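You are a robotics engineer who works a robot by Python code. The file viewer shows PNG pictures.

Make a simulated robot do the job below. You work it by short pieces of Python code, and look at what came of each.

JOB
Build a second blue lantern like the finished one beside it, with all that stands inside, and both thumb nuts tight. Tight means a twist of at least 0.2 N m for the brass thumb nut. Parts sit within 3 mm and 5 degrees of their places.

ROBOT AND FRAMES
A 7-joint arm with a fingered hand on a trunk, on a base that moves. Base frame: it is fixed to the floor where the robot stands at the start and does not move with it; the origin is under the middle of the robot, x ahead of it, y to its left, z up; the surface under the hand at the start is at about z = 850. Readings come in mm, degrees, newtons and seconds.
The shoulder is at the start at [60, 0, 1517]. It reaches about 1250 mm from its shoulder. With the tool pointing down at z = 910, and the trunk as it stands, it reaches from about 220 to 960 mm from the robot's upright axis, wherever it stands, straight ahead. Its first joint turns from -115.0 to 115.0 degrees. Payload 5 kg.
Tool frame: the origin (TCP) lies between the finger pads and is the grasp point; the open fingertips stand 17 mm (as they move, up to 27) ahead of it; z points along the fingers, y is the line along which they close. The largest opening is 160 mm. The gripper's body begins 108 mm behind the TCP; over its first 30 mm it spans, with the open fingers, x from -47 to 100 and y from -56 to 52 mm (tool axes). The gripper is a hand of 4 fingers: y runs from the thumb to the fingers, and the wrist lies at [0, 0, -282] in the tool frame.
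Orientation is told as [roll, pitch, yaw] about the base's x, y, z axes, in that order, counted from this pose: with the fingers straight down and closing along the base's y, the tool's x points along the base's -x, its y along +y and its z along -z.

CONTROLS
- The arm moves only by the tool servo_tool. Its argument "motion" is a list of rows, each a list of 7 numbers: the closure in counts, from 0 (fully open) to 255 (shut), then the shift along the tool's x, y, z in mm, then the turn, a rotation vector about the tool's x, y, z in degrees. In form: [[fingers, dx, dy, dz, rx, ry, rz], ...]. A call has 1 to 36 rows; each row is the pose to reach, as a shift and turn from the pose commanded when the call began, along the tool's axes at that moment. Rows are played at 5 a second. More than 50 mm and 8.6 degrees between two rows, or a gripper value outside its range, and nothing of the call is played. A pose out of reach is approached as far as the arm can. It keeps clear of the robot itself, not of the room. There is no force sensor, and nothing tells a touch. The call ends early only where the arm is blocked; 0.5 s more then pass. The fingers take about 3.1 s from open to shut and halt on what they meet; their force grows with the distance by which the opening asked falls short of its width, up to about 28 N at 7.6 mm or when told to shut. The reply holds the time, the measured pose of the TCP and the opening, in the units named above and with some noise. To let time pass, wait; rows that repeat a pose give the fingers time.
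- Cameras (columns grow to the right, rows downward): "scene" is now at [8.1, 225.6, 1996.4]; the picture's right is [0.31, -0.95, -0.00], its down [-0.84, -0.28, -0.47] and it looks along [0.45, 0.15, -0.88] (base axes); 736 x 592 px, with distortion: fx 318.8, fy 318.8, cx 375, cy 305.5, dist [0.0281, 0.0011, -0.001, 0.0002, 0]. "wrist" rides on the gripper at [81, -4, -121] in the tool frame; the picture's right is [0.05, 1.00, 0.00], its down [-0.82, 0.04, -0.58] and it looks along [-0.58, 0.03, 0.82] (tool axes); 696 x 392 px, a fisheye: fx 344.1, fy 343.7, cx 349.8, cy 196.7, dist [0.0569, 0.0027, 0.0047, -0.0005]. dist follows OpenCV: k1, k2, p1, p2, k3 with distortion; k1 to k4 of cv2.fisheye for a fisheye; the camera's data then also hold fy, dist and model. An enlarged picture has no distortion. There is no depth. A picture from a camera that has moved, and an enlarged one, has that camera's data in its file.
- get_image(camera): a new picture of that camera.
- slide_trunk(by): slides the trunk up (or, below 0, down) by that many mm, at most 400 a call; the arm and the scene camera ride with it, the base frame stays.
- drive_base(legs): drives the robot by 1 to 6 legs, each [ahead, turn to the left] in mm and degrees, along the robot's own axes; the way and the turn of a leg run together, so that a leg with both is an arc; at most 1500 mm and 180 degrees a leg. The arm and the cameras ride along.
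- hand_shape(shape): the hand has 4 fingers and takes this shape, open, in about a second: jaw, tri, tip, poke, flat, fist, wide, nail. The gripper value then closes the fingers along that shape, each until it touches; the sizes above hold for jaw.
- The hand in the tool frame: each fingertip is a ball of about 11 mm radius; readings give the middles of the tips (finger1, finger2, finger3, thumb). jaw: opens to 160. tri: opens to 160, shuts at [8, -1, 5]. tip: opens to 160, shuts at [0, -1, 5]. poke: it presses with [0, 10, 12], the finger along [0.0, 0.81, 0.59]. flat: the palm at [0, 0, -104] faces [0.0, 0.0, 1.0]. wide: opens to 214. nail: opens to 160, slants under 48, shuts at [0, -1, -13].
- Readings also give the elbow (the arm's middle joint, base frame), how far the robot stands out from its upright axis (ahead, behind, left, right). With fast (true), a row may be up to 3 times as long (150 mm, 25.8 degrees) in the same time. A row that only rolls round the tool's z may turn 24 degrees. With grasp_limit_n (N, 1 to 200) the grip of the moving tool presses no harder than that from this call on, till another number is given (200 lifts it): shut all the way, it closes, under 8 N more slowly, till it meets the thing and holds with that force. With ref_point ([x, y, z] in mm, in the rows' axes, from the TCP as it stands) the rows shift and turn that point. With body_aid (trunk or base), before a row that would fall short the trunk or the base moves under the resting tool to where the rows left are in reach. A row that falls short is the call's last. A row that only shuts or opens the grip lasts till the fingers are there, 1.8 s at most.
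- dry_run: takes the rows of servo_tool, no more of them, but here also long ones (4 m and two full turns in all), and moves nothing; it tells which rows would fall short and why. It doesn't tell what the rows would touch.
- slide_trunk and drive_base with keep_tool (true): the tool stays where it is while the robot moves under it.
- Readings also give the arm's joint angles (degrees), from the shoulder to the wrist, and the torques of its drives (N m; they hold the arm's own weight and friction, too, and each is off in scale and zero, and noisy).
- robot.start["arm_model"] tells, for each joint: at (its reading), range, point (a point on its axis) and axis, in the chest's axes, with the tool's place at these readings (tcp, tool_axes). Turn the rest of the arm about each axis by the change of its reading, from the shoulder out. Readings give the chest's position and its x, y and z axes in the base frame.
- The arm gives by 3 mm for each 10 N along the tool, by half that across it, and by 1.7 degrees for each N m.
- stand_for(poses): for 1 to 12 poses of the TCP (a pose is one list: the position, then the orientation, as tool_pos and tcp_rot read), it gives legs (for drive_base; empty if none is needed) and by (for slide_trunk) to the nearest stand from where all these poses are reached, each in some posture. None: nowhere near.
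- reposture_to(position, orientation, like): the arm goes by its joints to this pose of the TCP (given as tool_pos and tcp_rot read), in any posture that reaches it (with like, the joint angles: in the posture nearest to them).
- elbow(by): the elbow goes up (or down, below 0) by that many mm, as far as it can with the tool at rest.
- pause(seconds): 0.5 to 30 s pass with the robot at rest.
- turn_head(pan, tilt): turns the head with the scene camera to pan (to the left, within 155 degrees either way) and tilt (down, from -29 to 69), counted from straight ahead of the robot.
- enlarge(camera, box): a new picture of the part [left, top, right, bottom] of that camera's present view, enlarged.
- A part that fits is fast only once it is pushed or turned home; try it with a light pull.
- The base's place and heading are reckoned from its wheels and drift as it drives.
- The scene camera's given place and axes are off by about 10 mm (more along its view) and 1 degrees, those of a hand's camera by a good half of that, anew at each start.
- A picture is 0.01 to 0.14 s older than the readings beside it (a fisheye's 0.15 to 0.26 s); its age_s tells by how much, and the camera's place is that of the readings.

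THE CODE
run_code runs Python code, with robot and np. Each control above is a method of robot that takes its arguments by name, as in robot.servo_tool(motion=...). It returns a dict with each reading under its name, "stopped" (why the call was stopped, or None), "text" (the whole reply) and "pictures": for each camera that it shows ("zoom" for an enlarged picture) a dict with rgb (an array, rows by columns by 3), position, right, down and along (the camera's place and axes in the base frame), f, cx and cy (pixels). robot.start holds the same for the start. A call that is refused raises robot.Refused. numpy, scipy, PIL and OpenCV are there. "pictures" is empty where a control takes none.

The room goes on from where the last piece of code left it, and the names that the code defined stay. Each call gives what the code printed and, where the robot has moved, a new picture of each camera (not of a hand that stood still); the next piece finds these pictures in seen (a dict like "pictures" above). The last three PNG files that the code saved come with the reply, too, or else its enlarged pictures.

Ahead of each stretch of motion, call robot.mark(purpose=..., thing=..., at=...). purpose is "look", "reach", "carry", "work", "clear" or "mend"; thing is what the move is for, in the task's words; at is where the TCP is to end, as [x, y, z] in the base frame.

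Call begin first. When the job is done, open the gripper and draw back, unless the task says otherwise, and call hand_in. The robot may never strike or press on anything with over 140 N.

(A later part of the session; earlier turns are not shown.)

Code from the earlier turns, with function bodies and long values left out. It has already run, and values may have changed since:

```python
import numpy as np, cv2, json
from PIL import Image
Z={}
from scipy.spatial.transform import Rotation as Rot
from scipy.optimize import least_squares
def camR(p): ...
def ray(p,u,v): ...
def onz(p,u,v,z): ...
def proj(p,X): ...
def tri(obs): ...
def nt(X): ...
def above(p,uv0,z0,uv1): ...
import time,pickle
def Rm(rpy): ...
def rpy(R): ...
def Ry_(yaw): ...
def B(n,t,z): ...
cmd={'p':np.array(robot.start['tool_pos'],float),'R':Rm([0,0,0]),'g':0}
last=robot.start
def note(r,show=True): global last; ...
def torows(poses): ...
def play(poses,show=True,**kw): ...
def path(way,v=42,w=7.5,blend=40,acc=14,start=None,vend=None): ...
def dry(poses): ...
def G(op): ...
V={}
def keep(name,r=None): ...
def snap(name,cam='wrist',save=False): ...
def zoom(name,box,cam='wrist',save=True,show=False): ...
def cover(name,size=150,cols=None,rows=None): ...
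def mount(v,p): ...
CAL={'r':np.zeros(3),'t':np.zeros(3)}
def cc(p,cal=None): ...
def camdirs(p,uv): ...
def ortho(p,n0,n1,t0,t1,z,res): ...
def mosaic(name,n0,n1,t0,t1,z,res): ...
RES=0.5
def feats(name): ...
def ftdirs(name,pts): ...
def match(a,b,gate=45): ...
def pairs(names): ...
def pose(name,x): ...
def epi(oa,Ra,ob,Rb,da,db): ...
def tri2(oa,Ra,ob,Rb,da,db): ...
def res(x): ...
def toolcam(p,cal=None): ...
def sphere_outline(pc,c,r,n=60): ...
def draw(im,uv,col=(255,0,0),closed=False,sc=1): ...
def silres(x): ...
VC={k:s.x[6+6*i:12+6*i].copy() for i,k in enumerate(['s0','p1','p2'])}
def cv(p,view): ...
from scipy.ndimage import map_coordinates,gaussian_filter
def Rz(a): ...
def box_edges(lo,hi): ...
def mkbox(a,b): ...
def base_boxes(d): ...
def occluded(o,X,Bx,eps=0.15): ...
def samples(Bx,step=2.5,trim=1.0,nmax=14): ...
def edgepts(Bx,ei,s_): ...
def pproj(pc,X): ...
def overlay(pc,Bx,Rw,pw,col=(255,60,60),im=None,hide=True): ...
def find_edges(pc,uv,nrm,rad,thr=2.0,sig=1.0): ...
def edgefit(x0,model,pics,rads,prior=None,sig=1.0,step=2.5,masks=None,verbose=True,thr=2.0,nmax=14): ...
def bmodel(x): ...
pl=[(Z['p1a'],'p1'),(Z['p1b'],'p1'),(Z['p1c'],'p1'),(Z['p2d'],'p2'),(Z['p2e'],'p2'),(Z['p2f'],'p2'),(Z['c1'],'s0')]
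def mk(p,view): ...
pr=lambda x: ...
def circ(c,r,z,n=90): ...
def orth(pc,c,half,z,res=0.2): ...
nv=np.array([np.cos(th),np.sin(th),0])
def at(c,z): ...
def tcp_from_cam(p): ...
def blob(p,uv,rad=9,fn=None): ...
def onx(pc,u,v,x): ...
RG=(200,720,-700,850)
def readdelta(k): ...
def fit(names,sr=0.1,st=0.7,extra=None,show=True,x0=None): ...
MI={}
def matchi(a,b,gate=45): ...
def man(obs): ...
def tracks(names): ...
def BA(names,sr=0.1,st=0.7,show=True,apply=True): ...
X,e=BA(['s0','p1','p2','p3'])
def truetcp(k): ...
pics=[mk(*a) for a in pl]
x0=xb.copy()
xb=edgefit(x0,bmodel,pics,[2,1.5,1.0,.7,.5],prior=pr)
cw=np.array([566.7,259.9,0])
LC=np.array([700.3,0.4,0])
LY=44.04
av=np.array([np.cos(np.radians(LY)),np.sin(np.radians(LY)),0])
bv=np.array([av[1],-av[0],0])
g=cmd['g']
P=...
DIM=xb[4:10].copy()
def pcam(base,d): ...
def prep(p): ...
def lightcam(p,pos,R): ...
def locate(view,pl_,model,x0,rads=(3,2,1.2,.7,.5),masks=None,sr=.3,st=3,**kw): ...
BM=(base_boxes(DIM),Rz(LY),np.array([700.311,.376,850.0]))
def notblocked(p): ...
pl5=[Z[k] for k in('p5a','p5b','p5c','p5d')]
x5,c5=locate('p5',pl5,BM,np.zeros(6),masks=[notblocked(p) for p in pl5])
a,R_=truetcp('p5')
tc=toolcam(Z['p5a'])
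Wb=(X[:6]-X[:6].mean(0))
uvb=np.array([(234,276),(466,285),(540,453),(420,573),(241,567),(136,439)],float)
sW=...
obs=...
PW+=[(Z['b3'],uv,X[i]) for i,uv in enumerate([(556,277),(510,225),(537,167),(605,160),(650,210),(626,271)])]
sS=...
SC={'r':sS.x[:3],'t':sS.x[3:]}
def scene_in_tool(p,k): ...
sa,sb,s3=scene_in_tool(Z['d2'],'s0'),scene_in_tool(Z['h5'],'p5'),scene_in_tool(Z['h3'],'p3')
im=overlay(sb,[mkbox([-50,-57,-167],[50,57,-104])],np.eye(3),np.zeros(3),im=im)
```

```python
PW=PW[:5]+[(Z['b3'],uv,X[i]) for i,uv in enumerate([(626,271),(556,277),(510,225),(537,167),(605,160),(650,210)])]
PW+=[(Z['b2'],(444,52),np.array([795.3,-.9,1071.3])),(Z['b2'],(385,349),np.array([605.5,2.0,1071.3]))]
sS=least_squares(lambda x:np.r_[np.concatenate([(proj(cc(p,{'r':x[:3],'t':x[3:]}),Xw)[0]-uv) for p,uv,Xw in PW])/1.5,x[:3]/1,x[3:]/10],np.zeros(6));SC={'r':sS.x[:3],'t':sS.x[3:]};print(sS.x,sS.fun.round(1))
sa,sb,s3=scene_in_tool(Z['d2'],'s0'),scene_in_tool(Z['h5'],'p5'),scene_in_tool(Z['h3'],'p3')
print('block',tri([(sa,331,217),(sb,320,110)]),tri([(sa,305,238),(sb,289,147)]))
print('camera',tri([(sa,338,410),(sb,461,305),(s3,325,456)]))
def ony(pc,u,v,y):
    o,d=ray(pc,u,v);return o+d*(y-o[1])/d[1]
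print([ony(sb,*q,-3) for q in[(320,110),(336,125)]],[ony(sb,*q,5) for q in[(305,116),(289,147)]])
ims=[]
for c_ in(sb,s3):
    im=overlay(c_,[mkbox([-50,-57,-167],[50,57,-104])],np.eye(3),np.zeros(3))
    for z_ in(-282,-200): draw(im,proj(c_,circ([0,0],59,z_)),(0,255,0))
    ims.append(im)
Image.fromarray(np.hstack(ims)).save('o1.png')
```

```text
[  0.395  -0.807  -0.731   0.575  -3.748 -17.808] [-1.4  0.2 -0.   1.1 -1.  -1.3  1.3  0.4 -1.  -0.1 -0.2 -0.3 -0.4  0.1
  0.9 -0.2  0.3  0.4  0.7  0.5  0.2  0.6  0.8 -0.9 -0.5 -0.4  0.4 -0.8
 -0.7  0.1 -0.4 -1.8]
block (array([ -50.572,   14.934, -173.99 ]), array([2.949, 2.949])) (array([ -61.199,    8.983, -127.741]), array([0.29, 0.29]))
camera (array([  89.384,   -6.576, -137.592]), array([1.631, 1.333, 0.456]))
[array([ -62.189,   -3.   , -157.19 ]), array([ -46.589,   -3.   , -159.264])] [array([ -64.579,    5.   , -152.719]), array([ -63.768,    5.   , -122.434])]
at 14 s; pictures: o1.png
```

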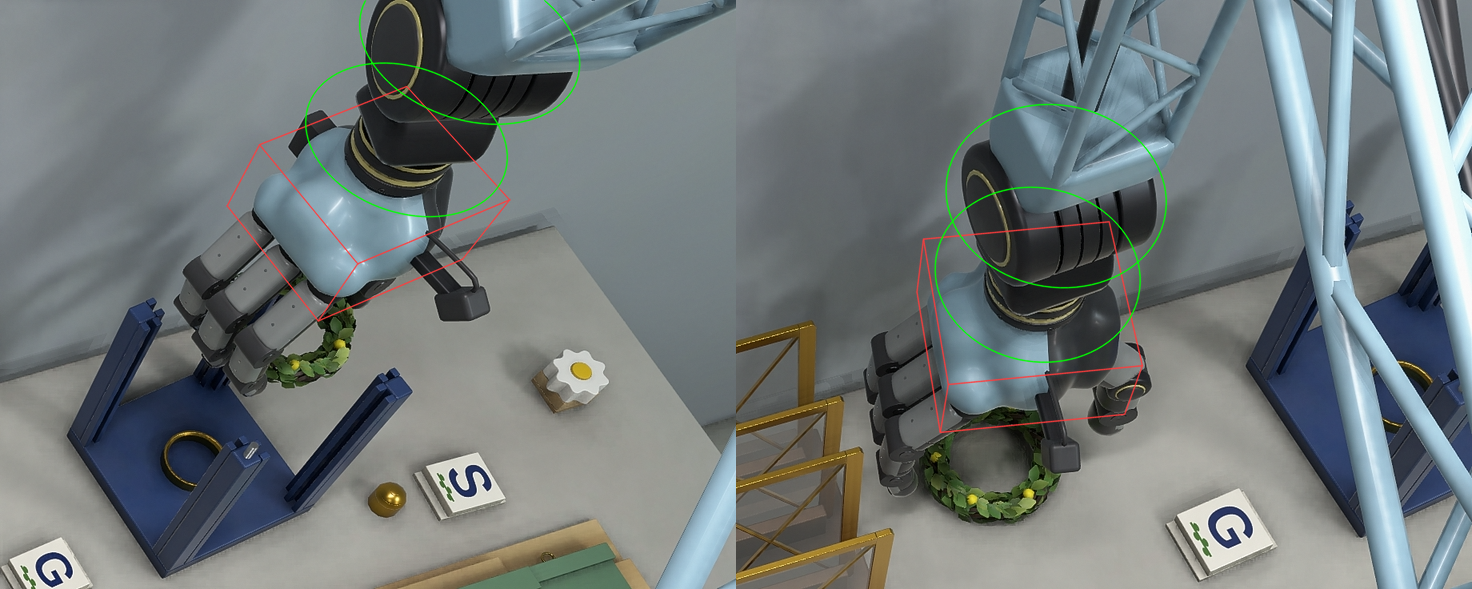

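```python
cmd['p']=cmd['p']+[0.3,1.1,0.8]
T=LC-0.5*av-1.5*bv
P=path([(at(T,1070),Ry_(LY),g,20),(at(T,905),Ry_(LY),g,26),(at(T,884.3),Ry_(LY),g,8)],blend=0,acc=8)
robot.mark(purpose='carry',thing='wreath',at=at(T,884.3).tolist())
r=play(P);keep('p6');V['p6']['w']=snap('p6w')
zoom('p6a',[215,20,495,300]);zoom('h6',[440,240,560,350],'scene');
```

```text
t 17.3 stopped None pos [699.2, 1.4, 885.6] nt [559.98  418.694 885.6  ] rot [0.2, 0.1, 43.9] open 87.4
  cmd [698.898   1.131 884.3  ] [ 0.    0.   44.04] q [6.4, 75.4, 8.2, 92.0, -32.0, 15.1, -107.1] 
  tau [-0.6, -40.02, 1.8, -4.78, 0.28, -0.17, 0.07] tips [[30.0, 47.9, 6.3], [0.1, 56.3, 5.3], [-30.6, 48.6, 5.6], [0.3, -61.7, 4.5]] elbow [553.6, -48.1, 1600.5] 414.0 chest 1518.0
at 17 s; pictures: scene, wrist, p6a.png, h6.png
```

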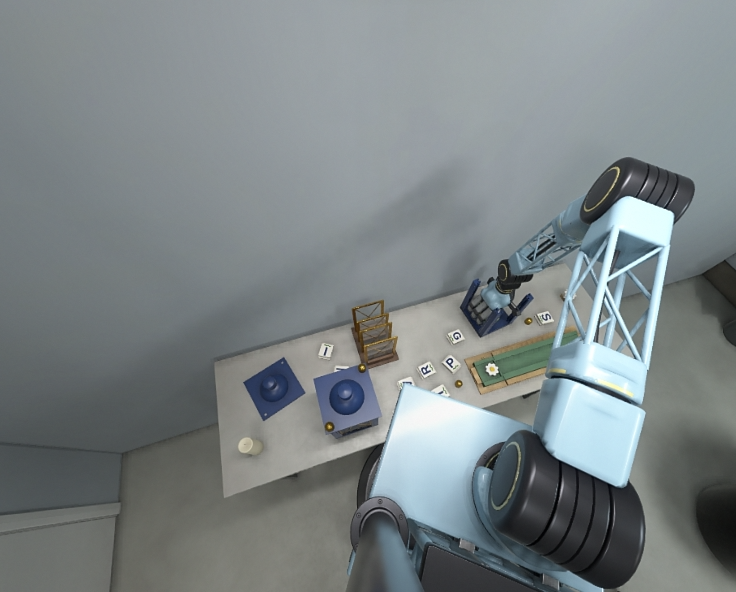

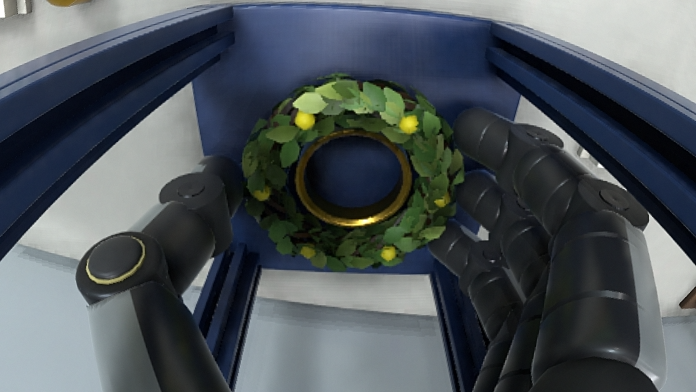

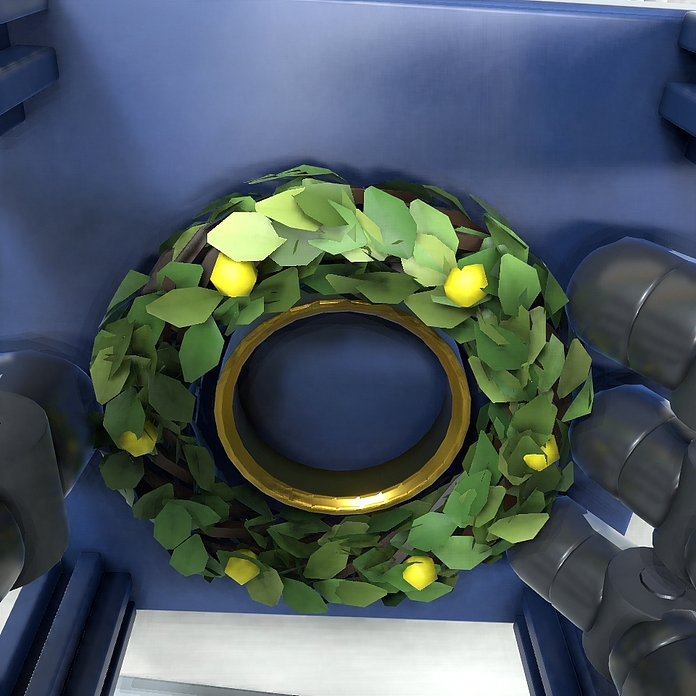

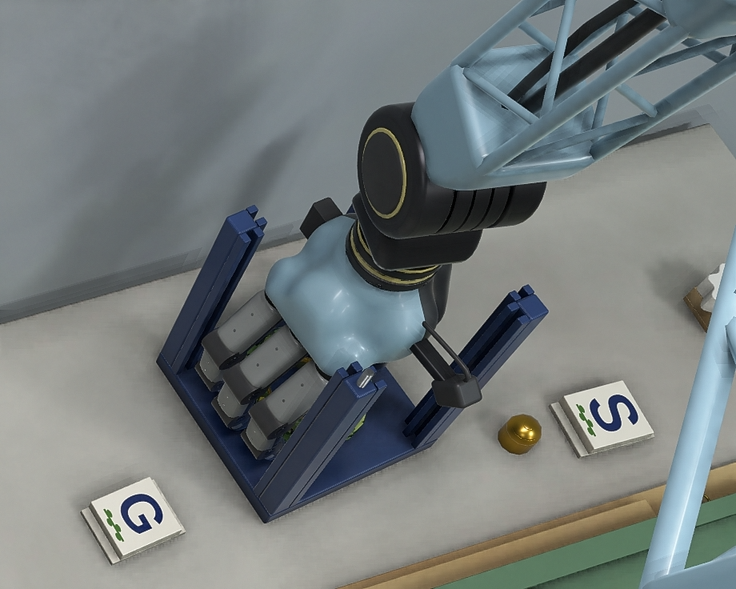

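```python
zoom('p6b',[180,0,300,100],save=False);zoom('p6c',[440,0,560,110],save=False);zoom('p6d',[180,230,300,380],save=False);zoom('p6e',[400,240,500,385],save=False)
pl6=[Z[k] for k in('p6a','p6b','p6c','p6d','p6e')]
x6,c6=locate('p6',pl6,BM,np.zeros(6),masks=[notblocked(p) for p in pl6]);VC['p6']=x6
a,R_=truetcp('p6');print(x6,readdelta('p6'),'tcp',a,rpy(R_))
wc=a+R_@sW.x[:3];print('berries centre',wc,'offset a,b',(wc-LC)@av,(wc-LC)@bv)
im=overlay(c6[0],*BM)
for r_ in(23.5,26.5): draw(im,proj(c6[0],circ(LC,r_,877.2)),(0,255,0))
Image.fromarray(im).save('o0.png')
# the candle and the other parts by the calibrated scene camera
a1=cc(Z['a1'],SC);a2=cc(Z['a2'],SC);b1=cc(Z['b1'],SC)
print('candle',above(a1,(150,436),850,(106,427)))
print('roof',[onz(a1,*q,854) for q in [(260,70),(96,173),(178,328),(348,215),(253,92),(186,303)]])
for z in (1058,): 
    Pq=np.array([onz(b1,*q,z) for q in [(127,156),(471,50),(578,402),(209,522)]]);print(z,Pq.mean(0),nt(Pq.mean(0)),np.linalg.norm(Pq-np.roll(Pq,1,0),axis=1))
zoom('cs',[228,425,273,466],'scene');
```

```text
[(40, 0.07), (16, 0.12), (29, 0.08), (49, 0.05), (32, 0.12)]
[-0.096  0.136  0.131 -1.275  1.717 -2.825] [-0.007  0.14   0.063 -0.692  1.216 -0.264] tcp [699.033   0.355 888.108] [ 0.241  0.013 43.841]
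berries centre [700.429  -0.357 888.168] offset a,b -0.4335980810402723 0.6338351072020755
candle (array([-39.451, 635.243, 850.   ]), array([-41.264, 635.046, 948.036]), array([ 349.864, -531.681,  850.   ]))
roof [array([271.927, 692.238, 854.   ]), array([136.626, 787.246, 854.   ]), array([ 43.047, 653.098, 854.   ]), array([176.956, 557.303, 854.   ]), array([250.663, 688.609, 854.   ]), array([ 63.428, 656.537, 854.   ])]
1058 [ 174.997  378.071 1058.   ] [ 366.944 -197.266 1058.   ] [165.233 165.908 166.654 164.854]
at 17 s; pictures: o0.png, cs.png
```

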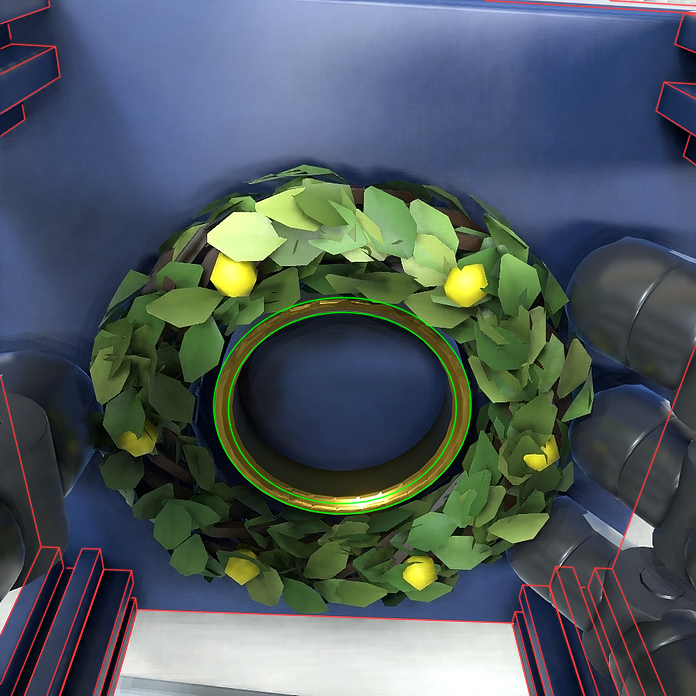

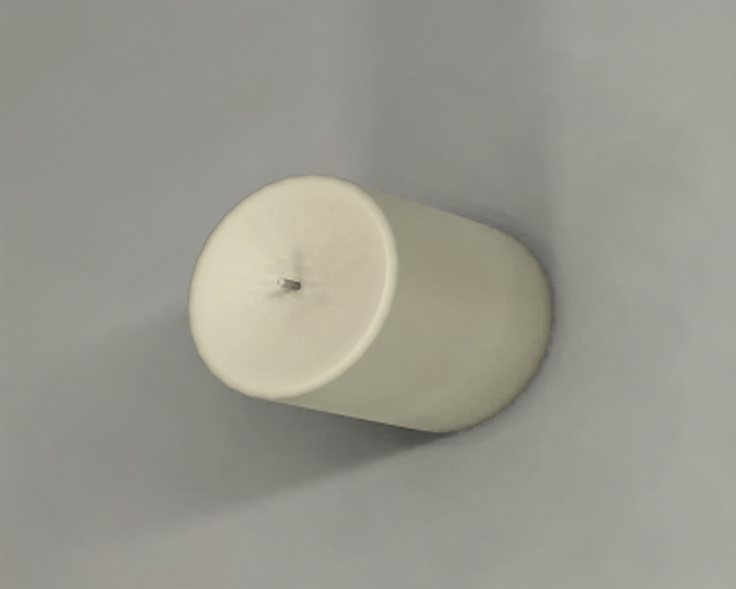

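```python
T=cmd['p']+0.3*av-0.4*bv;T[2]=882.3
robot.mark(purpose='carry',thing='wreath',at=T.tolist())
r=play([(T,Ry_(LY),g)],show=False)
robot.mark(purpose='clear',thing='wreath',at=at(T,1110).tolist())
P=[(T,Ry_(LY),G(112))]+[(T,Ry_(LY),G(112))]
P+=path([(at(T,1100),Ry_(LY),G(112),36)],start=(T,Ry_(LY),G(112)),acc=12)
r=play(P);keep('p7');cover('p7')
zoom('p7a',[270,10,430,150]);
```

```text
t 21.6 stopped None pos [698.4, 0.3, 1099.8] nt [ 558.68   419.094 1099.8  ] rot [0.0, 0.0, 43.8] open 110.6
  cmd [ 698.835    1.627 1100.   ] [ 0.    0.   44.04] q [10.8, 53.1, 13.9, 105.2, -27.1, 25.0, -111.3] 
  tau [-0.34, -36.65, 3.65, -7.63, 0.4, 0.05, 0.03] tips [[29.3, 66.7, 6.4], [0.2, 65.8, 7.5], [-30.1, 66.5, 6.9], [-0.2, -67.7, 3.9]] elbow [479.2, -70.6, 1784.9] 341.0 chest 1517.6
at 22 s; pictures: scene, wrist, p7a.png
```

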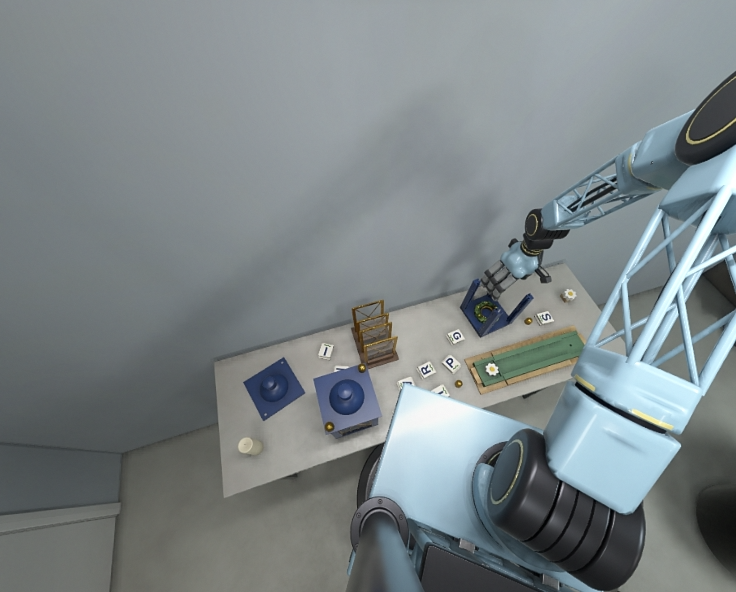

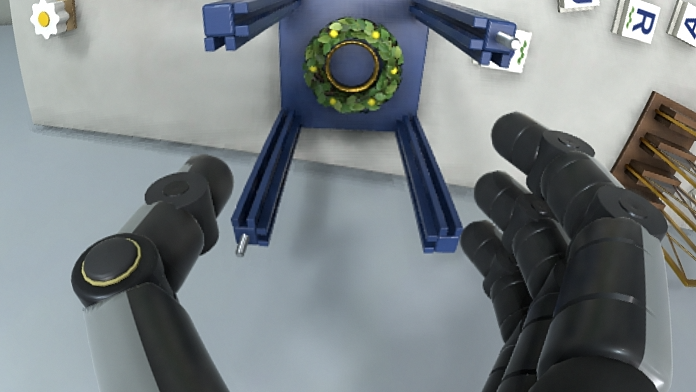

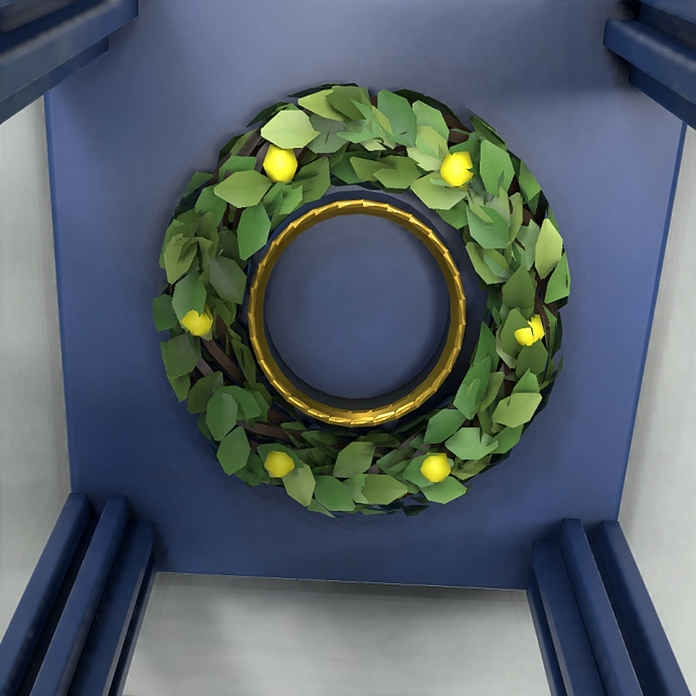

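```python
zoom('p7b',[195,0,305,60],save=False);zoom('p7c',[415,0,535,80],save=False);zoom('p7d',[215,100,315,265],save=False);zoom('p7e',[380,105,480,265],save=False)
ZP=863
for k in('p5','p7'): feats(k)
pl7=[Z[k] for k in('p7a','p7b','p7c','p7d','p7e')]
x7,c7=locate('p7',pl7,BM,np.zeros(6),masks=[notblocked(p) for p in pl7]);VC['p7']=x7
EP=[(p,v) for p,v in pl]+[(p,'p5') for p in pl5]+[(p,'p6') for p in pl6]+[(p,'p7') for p in pl7]
def make_ba(names,sr=.1,st=.7):
    Tm,Ta=tracks(names);T=Tm+Ta;ni={k:i for i,k in enumerate(names)}
    ti=np.array([i for i,t in enumerate(T) for o in t]);vi_=np.array([ni[o[0]] for t in T for o in t]);dd=np.array([o[1] for t in T for o in t])
    rd=np.array([readdelta(k) for k in names]);sg=np.r_[[sr]*3,[st]*3]
    O0=np.array([V[k]['w']['position'] for k in names]);R0_=np.array([camR(V[k]['w']) for k in names])
    def cams(x):
        d=x[6:].reshape(-1,6)+x[:6];return O0+np.einsum('nij,nj->ni',R0_,d[:,3:]),R0_@Rot.from_rotvec(d[:,:3],degrees=True).as_matrix()
    def res(x):
        O,Rr=cams(x);o=O[vi_];u=np.einsum('nij,nj->ni',Rr[vi_],dd);Mx=np.eye(3)-u[:,:,None]*u[:,None];wt=np.ones(len(o))
        for _ in range(2):
            A=np.zeros((len(T),3,3));b=np.zeros((len(T),3));np.add.at(A,ti,Mx*wt[:,None,None]);np.add.at(b,ti,np.einsum('nij,nj->ni',Mx,o)*wt[:,None])
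            X=np.linalg.solve(A+1e-9*np.eye(3),b[...,None])[...,0];L=np.linalg.norm(X[ti]-o,axis=1)+1;wt=(400/L)**2
        e=np.einsum('nij,nj->ni',Mx,X[ti]-o);e=e/np.hypot(L*0.0004,0.12)[:,None];q=np.zeros(len(T));np.add.at(q,ti,(e*e).sum(1));e=e/((1+q/3)**.45)[ti][:,None]
        d=x[6:].reshape(-1,6)
        return np.r_[x[:3]/.6,x[3:6]/5,np.concatenate(silres(x))/2,(d/sg).ravel(),((d-rd)/sg).ravel(),e.ravel()]
    return cams,res,np.r_[CAL['r'],CAL['t'],np.concatenate([VC.get(k,np.zeros(6)) for k in names])]
def joint(names,EP,xb0,rads=(.8,.6)):
    cams,res,y0=make_ba(names);cache={}
    def getc(x):
        k=x[10:].tobytes()
        if cache.get('k')!=k: cache['k']=k;cache['v']=cams(x[10:])
        return cache['v']
    def mk_(p,v):
        i=names.index(v)
        def f(x): O,Rr=getc(x);return lightcam(p,O[i],Rr[i])
        return f
    x=edgefit(np.r_[xb0,y0],bmodel,[mk_(*a) for a in EP],list(rads),prior=lambda x:res(x[10:]),masks=[notblocked(p) for p,v in EP])
    print('base',x[:10],'\nmount',x[10:16])
    for i,k in enumerate(names): print(k,x[16+6*i:22+6*i],'read',readdelta(k))
    return x
MI={k:v for k,v in MI.items() if 'p5' not in k}
_mi=matchi
names=['s0','p1','p2','p3','p5','p6','p7']
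for k in('p5','p7'):   # keep the moved wreath out of the feature ties
    pts,d,im,pc_,z,sz=V[k]['ft'];n_=RG[1]-pts[:,1]*RES;t_=RG[2]+pts[:,0]*RES;ok=(t_<300)|(t_>560)
    V[k]['ft']=(pts[ok],d[ok],im,pc_,z,sz[ok])
MI['p5','p7']=[]
t0=time.time();xj=joint(names,EP,xb[:10]);print(time.time()-t0)
```

```text
[(140, 0.08), (91, 0.07), (74, 0.08), (149, 0.07), (121, 0.11)]
[(480, 0.15), (218, 0.08), (136, 0.1), (67, 0.09), (35, 0.07), (186, 0.12), (233, 0.14), (124, 0.07), (100, 0.11), (76, 0.08), (39, 0.15), (53, 0.11), (22, 0.14), (29, 0.11), (50, 0.07), (44, 0.14), (162, 0.08), (97, 0.12), (79, 0.07), (164, 0.07), (148, 0.11)]
base [700.214   0.414 849.034  44.047  74.554  15.127   7.315   4.649  15.055
 204.968] 
mount [-0.337  0.065 -0.278 -3.955 -4.077 -0.879]
s0 [ 0.046 -0.033  0.071  0.097  0.085 -0.135] read [ 0.002  0.01   0.158  1.007 -0.167  0.396]
p1 [-0.031 -0.073  0.092  0.526 -0.304  0.385] read [-0.008  0.026 -0.104 -0.368 -0.032  0.156]
p2 [-0.022 -0.11  -0.105 -0.589  0.601 -0.735] read [ 0.005 -0.035 -0.054 -0.638  0.203 -0.553]
p3 [ 0.086  0.076 -0.146  1.462  0.556 -0.354] read [ 0.089 -0.047  0.033  1.256  1.87  -1.179]
p5 [ 0.02   0.105  0.11  -1.386  1.234  0.241] read [-0.097  0.019 -0.037 -0.829  0.857  0.131]
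p6 [-0.113  0.084  0.041 -0.831  1.086 -2.014] read [-0.007  0.14   0.063 -0.692  1.216 -0.264]
p7 [ 0.001  0.045 -0.005  0.778 -1.514  2.402] read [-0.004  0.09   0.067  0.673 -0.319  1.015]
14.93790078163147
at 22 s; pictures: 143_zoom.png, 144_zoom.png, 145_zoom.png
```

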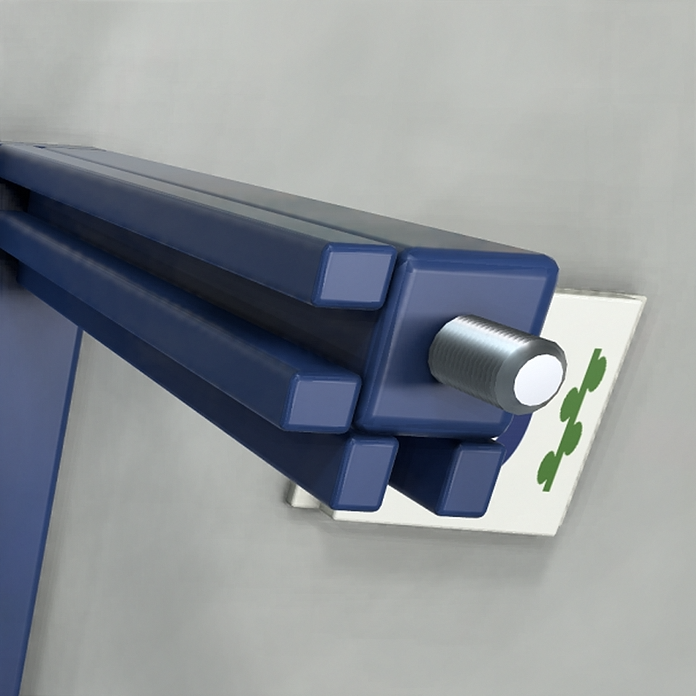

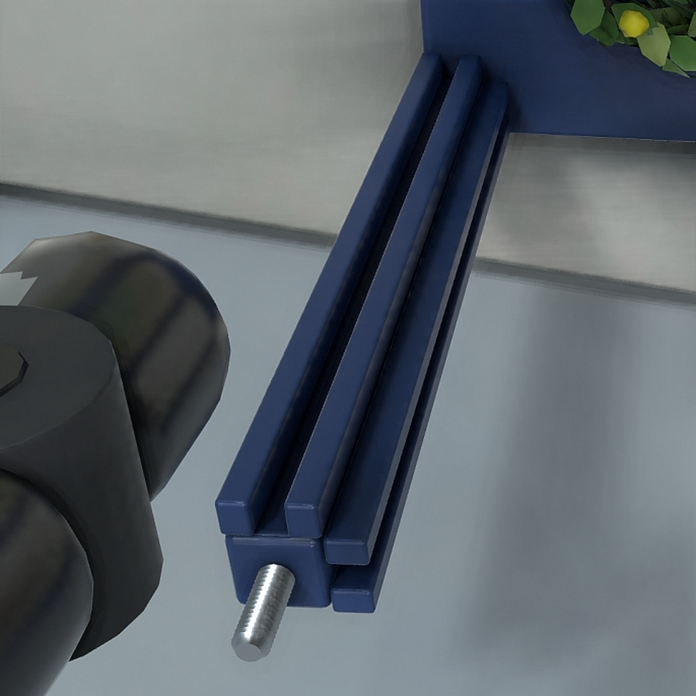

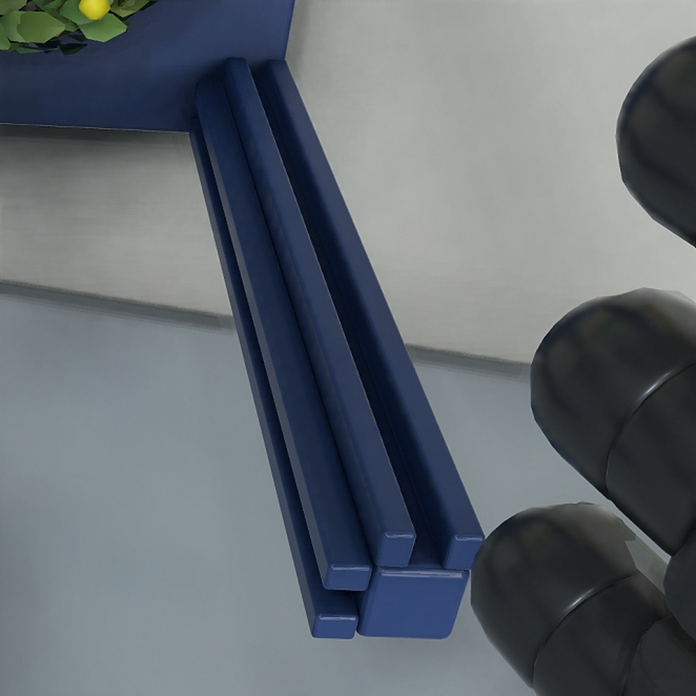

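```python
def apply_joint(xj,names):
    global BM,DIM,LC,LY
    CAL['r']=xj[10:13].copy();CAL['t']=xj[13:16].copy()
    for i,k in enumerate(names): VC[k]=xj[16+6*i:22+6*i].copy()
    DIM=xj[4:10].copy();BM=(base_boxes(DIM),Rz(xj[3]),xj[:3].copy());LC=np.r_[xj[:2],0];LY=xj[3]
apply_joint(xj,names)
print(tcp_from_cam(V['p7']['w'])[0],truetcp('p7')[0],V['p7']['p'])
r=robot.pause(seconds=0.5);note(r);keep('p8');V['p8']['w']=snap('p8w')
pl8=[zoom('p8'+k,b,save=False) for k,b in dict(a=[270,10,430,150],b=[195,0,305,60],c=[415,0,535,80],d=[215,100,315,265],e=[380,105,480,265]).items()]
x8,c8=locate('p8',pl8,BM,np.zeros(6),masks=[notblocked(p) for p in pl8]);VC['p8']=x8
print(tcp_from_cam(V['p8']['w'])[0],truetcp('p8')[0],V['p8']['p'],x8)
Bw=np.array([onz(c8[0],*blob(c8[0],q,22),883) for q in[(280,165),(456,169),(530,331),(435,467),(279,464),(197,323)]]);d=Bw.mean(0)-LC;print('wreath offset',d@av,d@bv,np.linalg.norm(Bw[:,:2]-Bw.mean(0)[:2],axis=1))
im=c8[0]['rgb'].copy()
for r_,z_ in((26.5,876),(22.5,864)): draw(im,proj(c8[0],circ(LC,r_,z_)),(0,255,0))
Image.fromarray(im).save('o0.png')
```

```text
[ 698.831   -0.562 1100.81 ] [ 698.286    0.153 1097.971] [ 698.4    0.3 1099.8]
t 22.1 stopped None pos [698.3, 0.3, 1099.4] nt [ 558.6    419.034 1099.4  ] rot [0.0, 0.0, 43.8] open 110.6
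  cmd [ 698.835    1.627 1100.   ] [ 0.    0.   44.04] q [10.8, 53.2, 13.9, 105.1, -27.1, 25.0, -111.3] 
  tau [-0.26, -36.18, 2.84, -7.34, 0.29, 0.05, 0.15] tips [[29.3, 66.7, 6.4], [0.2, 65.8, 7.5], [-30.1, 66.5, 6.9], [-0.2, -67.7, 3.9]] elbow [478.4, -67.0, 1781.7] 342.0 chest 1517.6
[(142, 0.06), (85, 0.06), (77, 0.06), (141, 0.09), (131, 0.09)]
[ 698.707   -0.668 1100.35 ] [ 698.676   -0.003 1098.938] [ 698.3    0.3 1099.4] [ 0.07   0.146  0.007  0.106 -0.258  1.423]
wreath offset 0.0945576097131972 -1.4705904603173021 [39.761 39.792 40.092 39.254 39.634 39.682]
at 22 s; pictures: scene, wrist, o0.png
```

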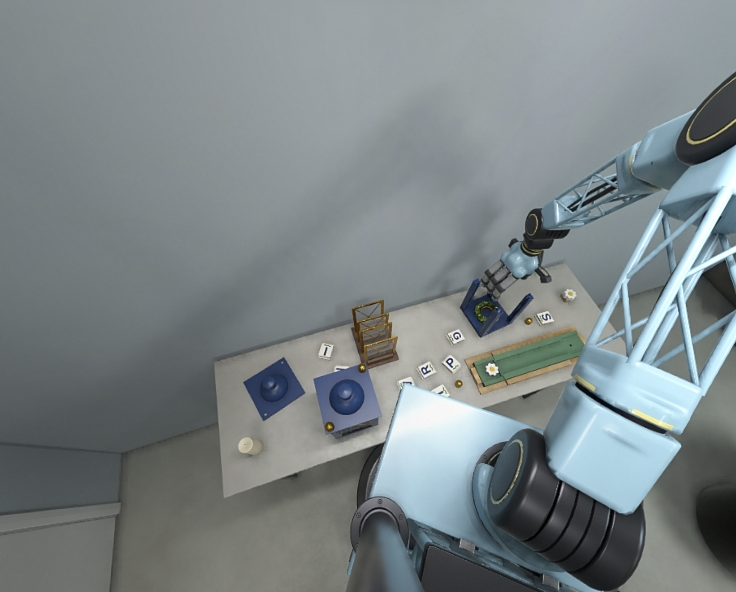

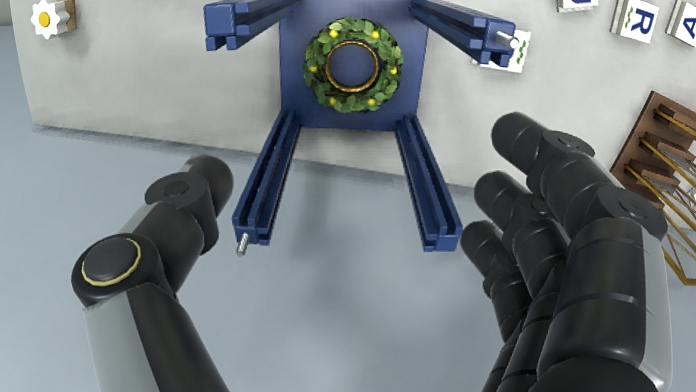

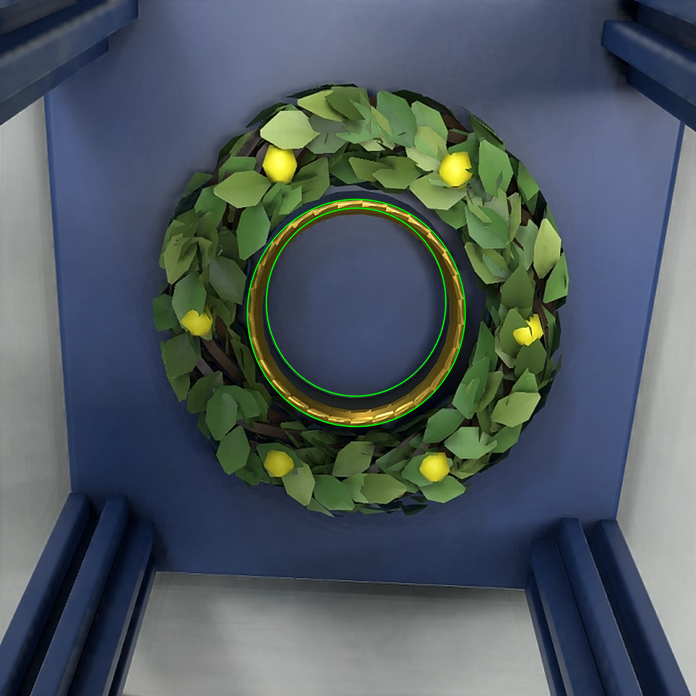

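```python
cmd['p']=cmd['p']+[-0.4,-1.0,-0.3]
cc0=np.array([-40.3,635.1,0])
P=path([(B(545,300,1125),Ry_(LY),G(100)),(B(535,-420,1125),Ry_(LY),G(80)),(at(cc0,1030),Ry_(LY),G(76)),(at(cc0,985),Ry_(LY),G(76),25)],v=46,blend=[60,110,25])
print(len(P));dry(P)
robot.mark(purpose='reach',thing='candle',at=at(cc0,932).tolist())
r=play(P);keep('c1');V['c1']['w']=snap('c1w')
zoom('c1a',[270,30,430,190]);
```

```text
28
every row is in reach
fingertips at the last pose, as now bent (base frame): [[-108.0, 663.0, 979.0], [-86.0, 683.0, 978.0], [-65.0, 705.0, 978.0], [7.0, 587.0, 981.0]]
t 28.2 stopped None pos [-40.7, 636.7, 983.4] nt [ 349.74  -533.596  983.4  ] rot [-0.1, 0.1, 43.8] open 76.2
  cmd [-40.3 635.1 985. ] [ 0.     0.    44.047] q [-98.2, 64.4, 1.0, 98.6, -3.1, 17.1, -32.2] 
  tau [0.12, -39.21, -0.11, -6.55, 0.15, 0.05, 0.05] tips [[30.1, 49.5, 5.2], [-0.2, 49.5, 6.6], [-29.3, 48.6, 6.0], [-0.2, -49.6, 4.0]] elbow [-7.4, 464.4, 1693.1] 273.0 chest 1518.1
at 28 s; pictures: scene, wrist, c1a.png
```

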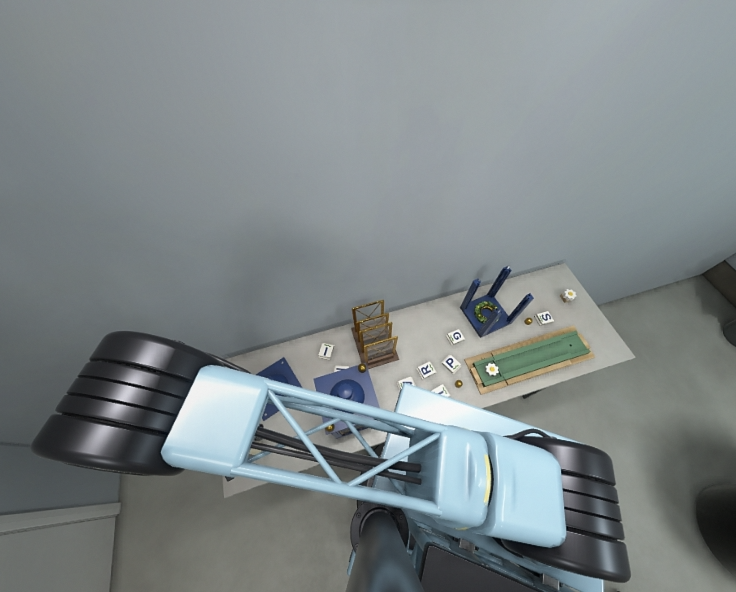

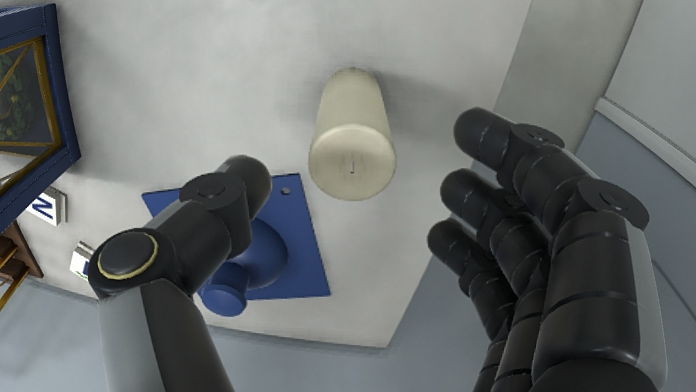

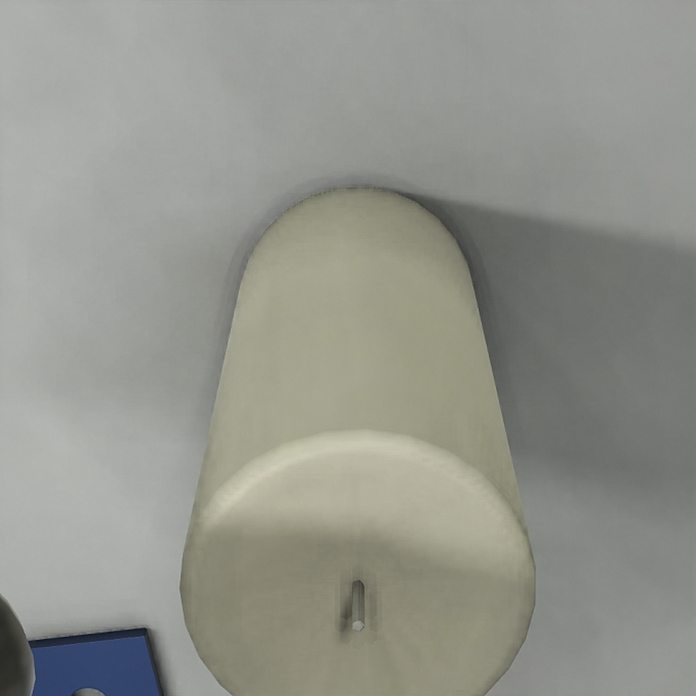

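```python
def cvr(p,view,wt=0.8):
    """camera from the TCP reading (mostly), corrected mount"""
    d=readdelta(view)*wt;return cc(p,{'r':CAL['r']+d[:3],'t':CAL['t']+d[3:]})
zoom('c1b',[275,55,430,210],save=False)
zoom('c1r',[130,160,345,330],save=False)
pcn=cvr(Z['c1a'],'c1')
bot=[(262,238),(285,213),(320,194),(355,187),(395,193),(430,213),(455,240)]
top=[(181,580),(184,620),(200,660),(222,690),(536,580),(533,625),(518,662),(497,690)]
side=[(237,300),(215,410),(198,490),(480,310),(500,400),(518,485)]
def cres(x):
    out=[np.linalg.norm(onz(pcn,*q,849.7)[:2]-x[:2])-(x[2]-.3) for q in bot]+[np.linalg.norm(onz(pcn,*q,x[3]-1)[:2]-x[:2])-(x[2]-.2) for q in top]
    for q in side:
        o,d=ray(pcn,*q);d2=d[:2]/np.linalg.norm(d[:2]);w=x[:2]-o[:2];out.append(abs(w[0]*d2[1]-w[1]*d2[0])-x[2])
    out+=list(onz(pcn,358,586,x[3]-1.5)[:2]-x[:2])
    return np.array(out)
s=least_squares(cres,[-40,635,22,948]);print(s.x,s.fun.round(1))
pb=cvr(Z['c1b'],'c1');im=pb['rgb'].copy()
for z_ in(849.7,s.x[3]): draw(im,proj(pb,circ(s.x,s.x[2],z_)))
Image.fromarray(im).save('o0.png');Image.fromarray(Z['c1r']['rgb']).save('o1.png');CND=s.x.copy()
```

```text
[-38.645 636.671  22.297 956.955] [-0.2 -0.1 -0.   0.1  0.1 -0.1 -0.1 -0.   0.1  0.2  0.4 -0.3  0.1  0.4
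  0.5 -0.2 -0.3 -0.2 -0.1 -0.2 -0.3 -0.8 -1.1]
at 28 s; pictures: o0.png, o1.png
```

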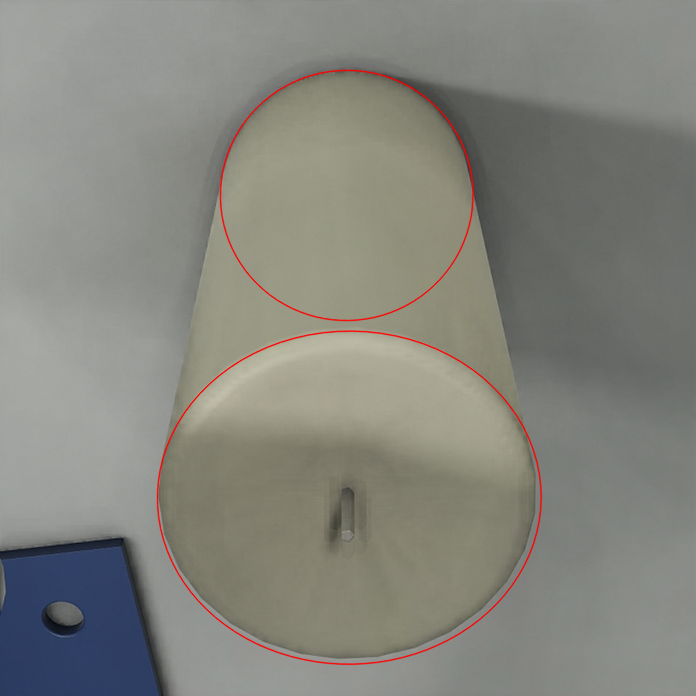

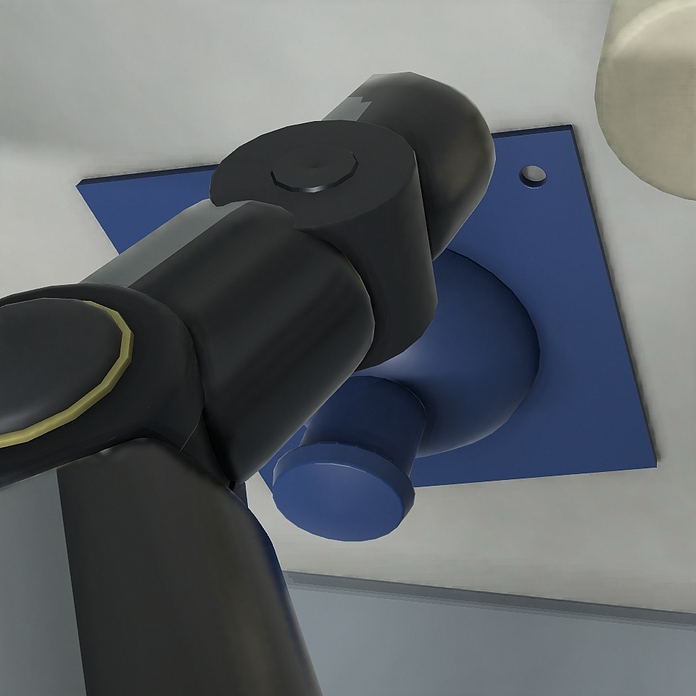

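```python
def sync(w=1.0):
    cmd['p']=cmd['p']+w*(np.array(last['tool_pos'])-cmd['p'])
sync(.8)
T=at(CND,938)+0.5*-bv
P=path([(T,Ry_(LY),G(60))],v=20,acc=8)
P+=[(T,Ry_(LY),G(22))]*2
robot.mark(purpose='reach',thing='candle',at=T.tolist())
r=play(P,grasp_limit_n=12);keep('c2');V['c2']['w']=snap('c2w');zoom('c2a',[250,40,460,280]);
```

```text
t 31.1 stopped None pos [-37.9, 637.7, 939.9] nt [ 352.58  -532.715  939.9  ] rot [0.0, 0.1, 43.8] open 34.9
  cmd [-38.992 637.03  938.   ] [ 0.     0.    44.047] q [-97.9, 69.2, 1.0, 95.6, -3.5, 15.3, -32.1] 
  tau [0.01, -41.19, -0.14, -6.25, 0.32, -0.03, 0.13] tips [[30.9, 22.6, 4.7], [0.3, 33.2, 7.0], [-29.4, 22.7, 5.3], [0.1, -28.1, 4.0]] elbow [-7.2, 477.9, 1654.9] 281.0 chest 1518.1
at 31 s; pictures: scene, wrist, c2a.png
```

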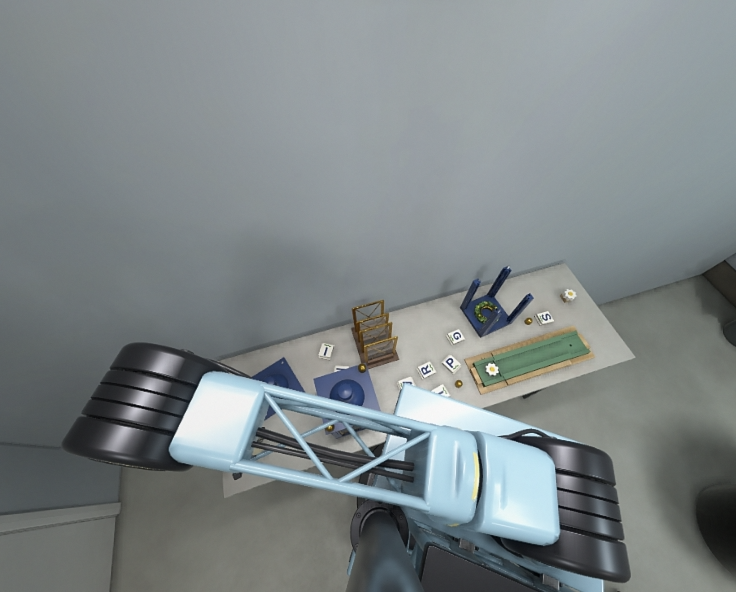

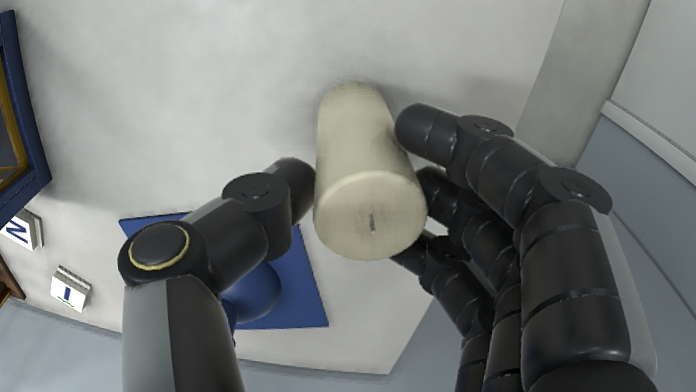

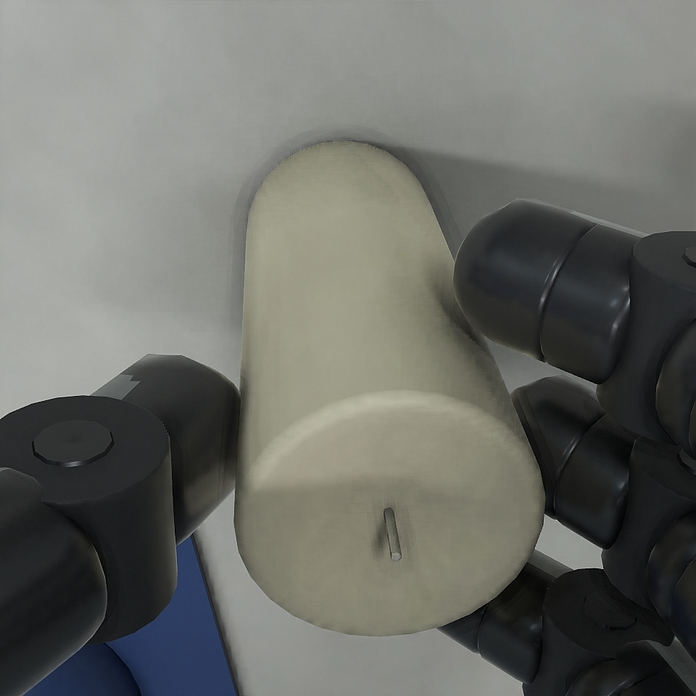

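```python
g=cmd['g'];p0=cmd['p'].copy()
P=path([(at(p0,965),Ry_(LY),g,16),(at(p0,1075),Ry_(LY),g),(B(540,-400,1182),Ry_(LY),g),(B(545,200,1182),Ry_(LY),g),(at(LC,1182),Ry_(LY),g),(at(LC,1075),Ry_(LY),g,30)],v=44,blend=[0,60,90,60,30],acc=11)
print(len(P));dry(P)
robot.mark(purpose='carry',thing='candle',at=at(LC,954).tolist())
if len(P)>36: print('long')
r=play(P+[P[-1]]) if len(P)!=36 else play(P)
keep('c3');V['c3']['w']=snap('c3w');zoom('c3a',[250,40,460,280]);zoom('c3s',[450,240,570,350],'scene');
```

```text
35
every row is in reach
fingertips at the last pose, as now bent (base frame): [[663.0, -4.0, 1071.0], [678.0, 24.0, 1069.0], [706.0, 37.0, 1071.0], [720.0, -20.0, 1072.0]]
t 38.7 stopped None pos [700.9, 1.4, 1076.2] nt [ 561.34   419.715 1076.2  ] rot [-0.2, 0.1, 43.9] open 30.8
  cmd [ 700.214    0.414 1075.   ] [ 0.     0.    44.047] q [7.1, 55.1, 9.4, 104.1, -21.2, 22.4, -115.9] 
  tau [-0.42, -39.37, 1.82, -7.44, 0.1, -0.05, 0.03] tips [[30.6, 20.4, 4.9], [0.3, 33.2, 7.0], [-30.6, 20.9, 5.3], [0.1, -28.1, 4.0]] elbow [493.8, -48.8, 1766.5] 366.0 chest 1517.8
at 39 s; pictures: scene, wrist, c3a.png, c3s.png
```

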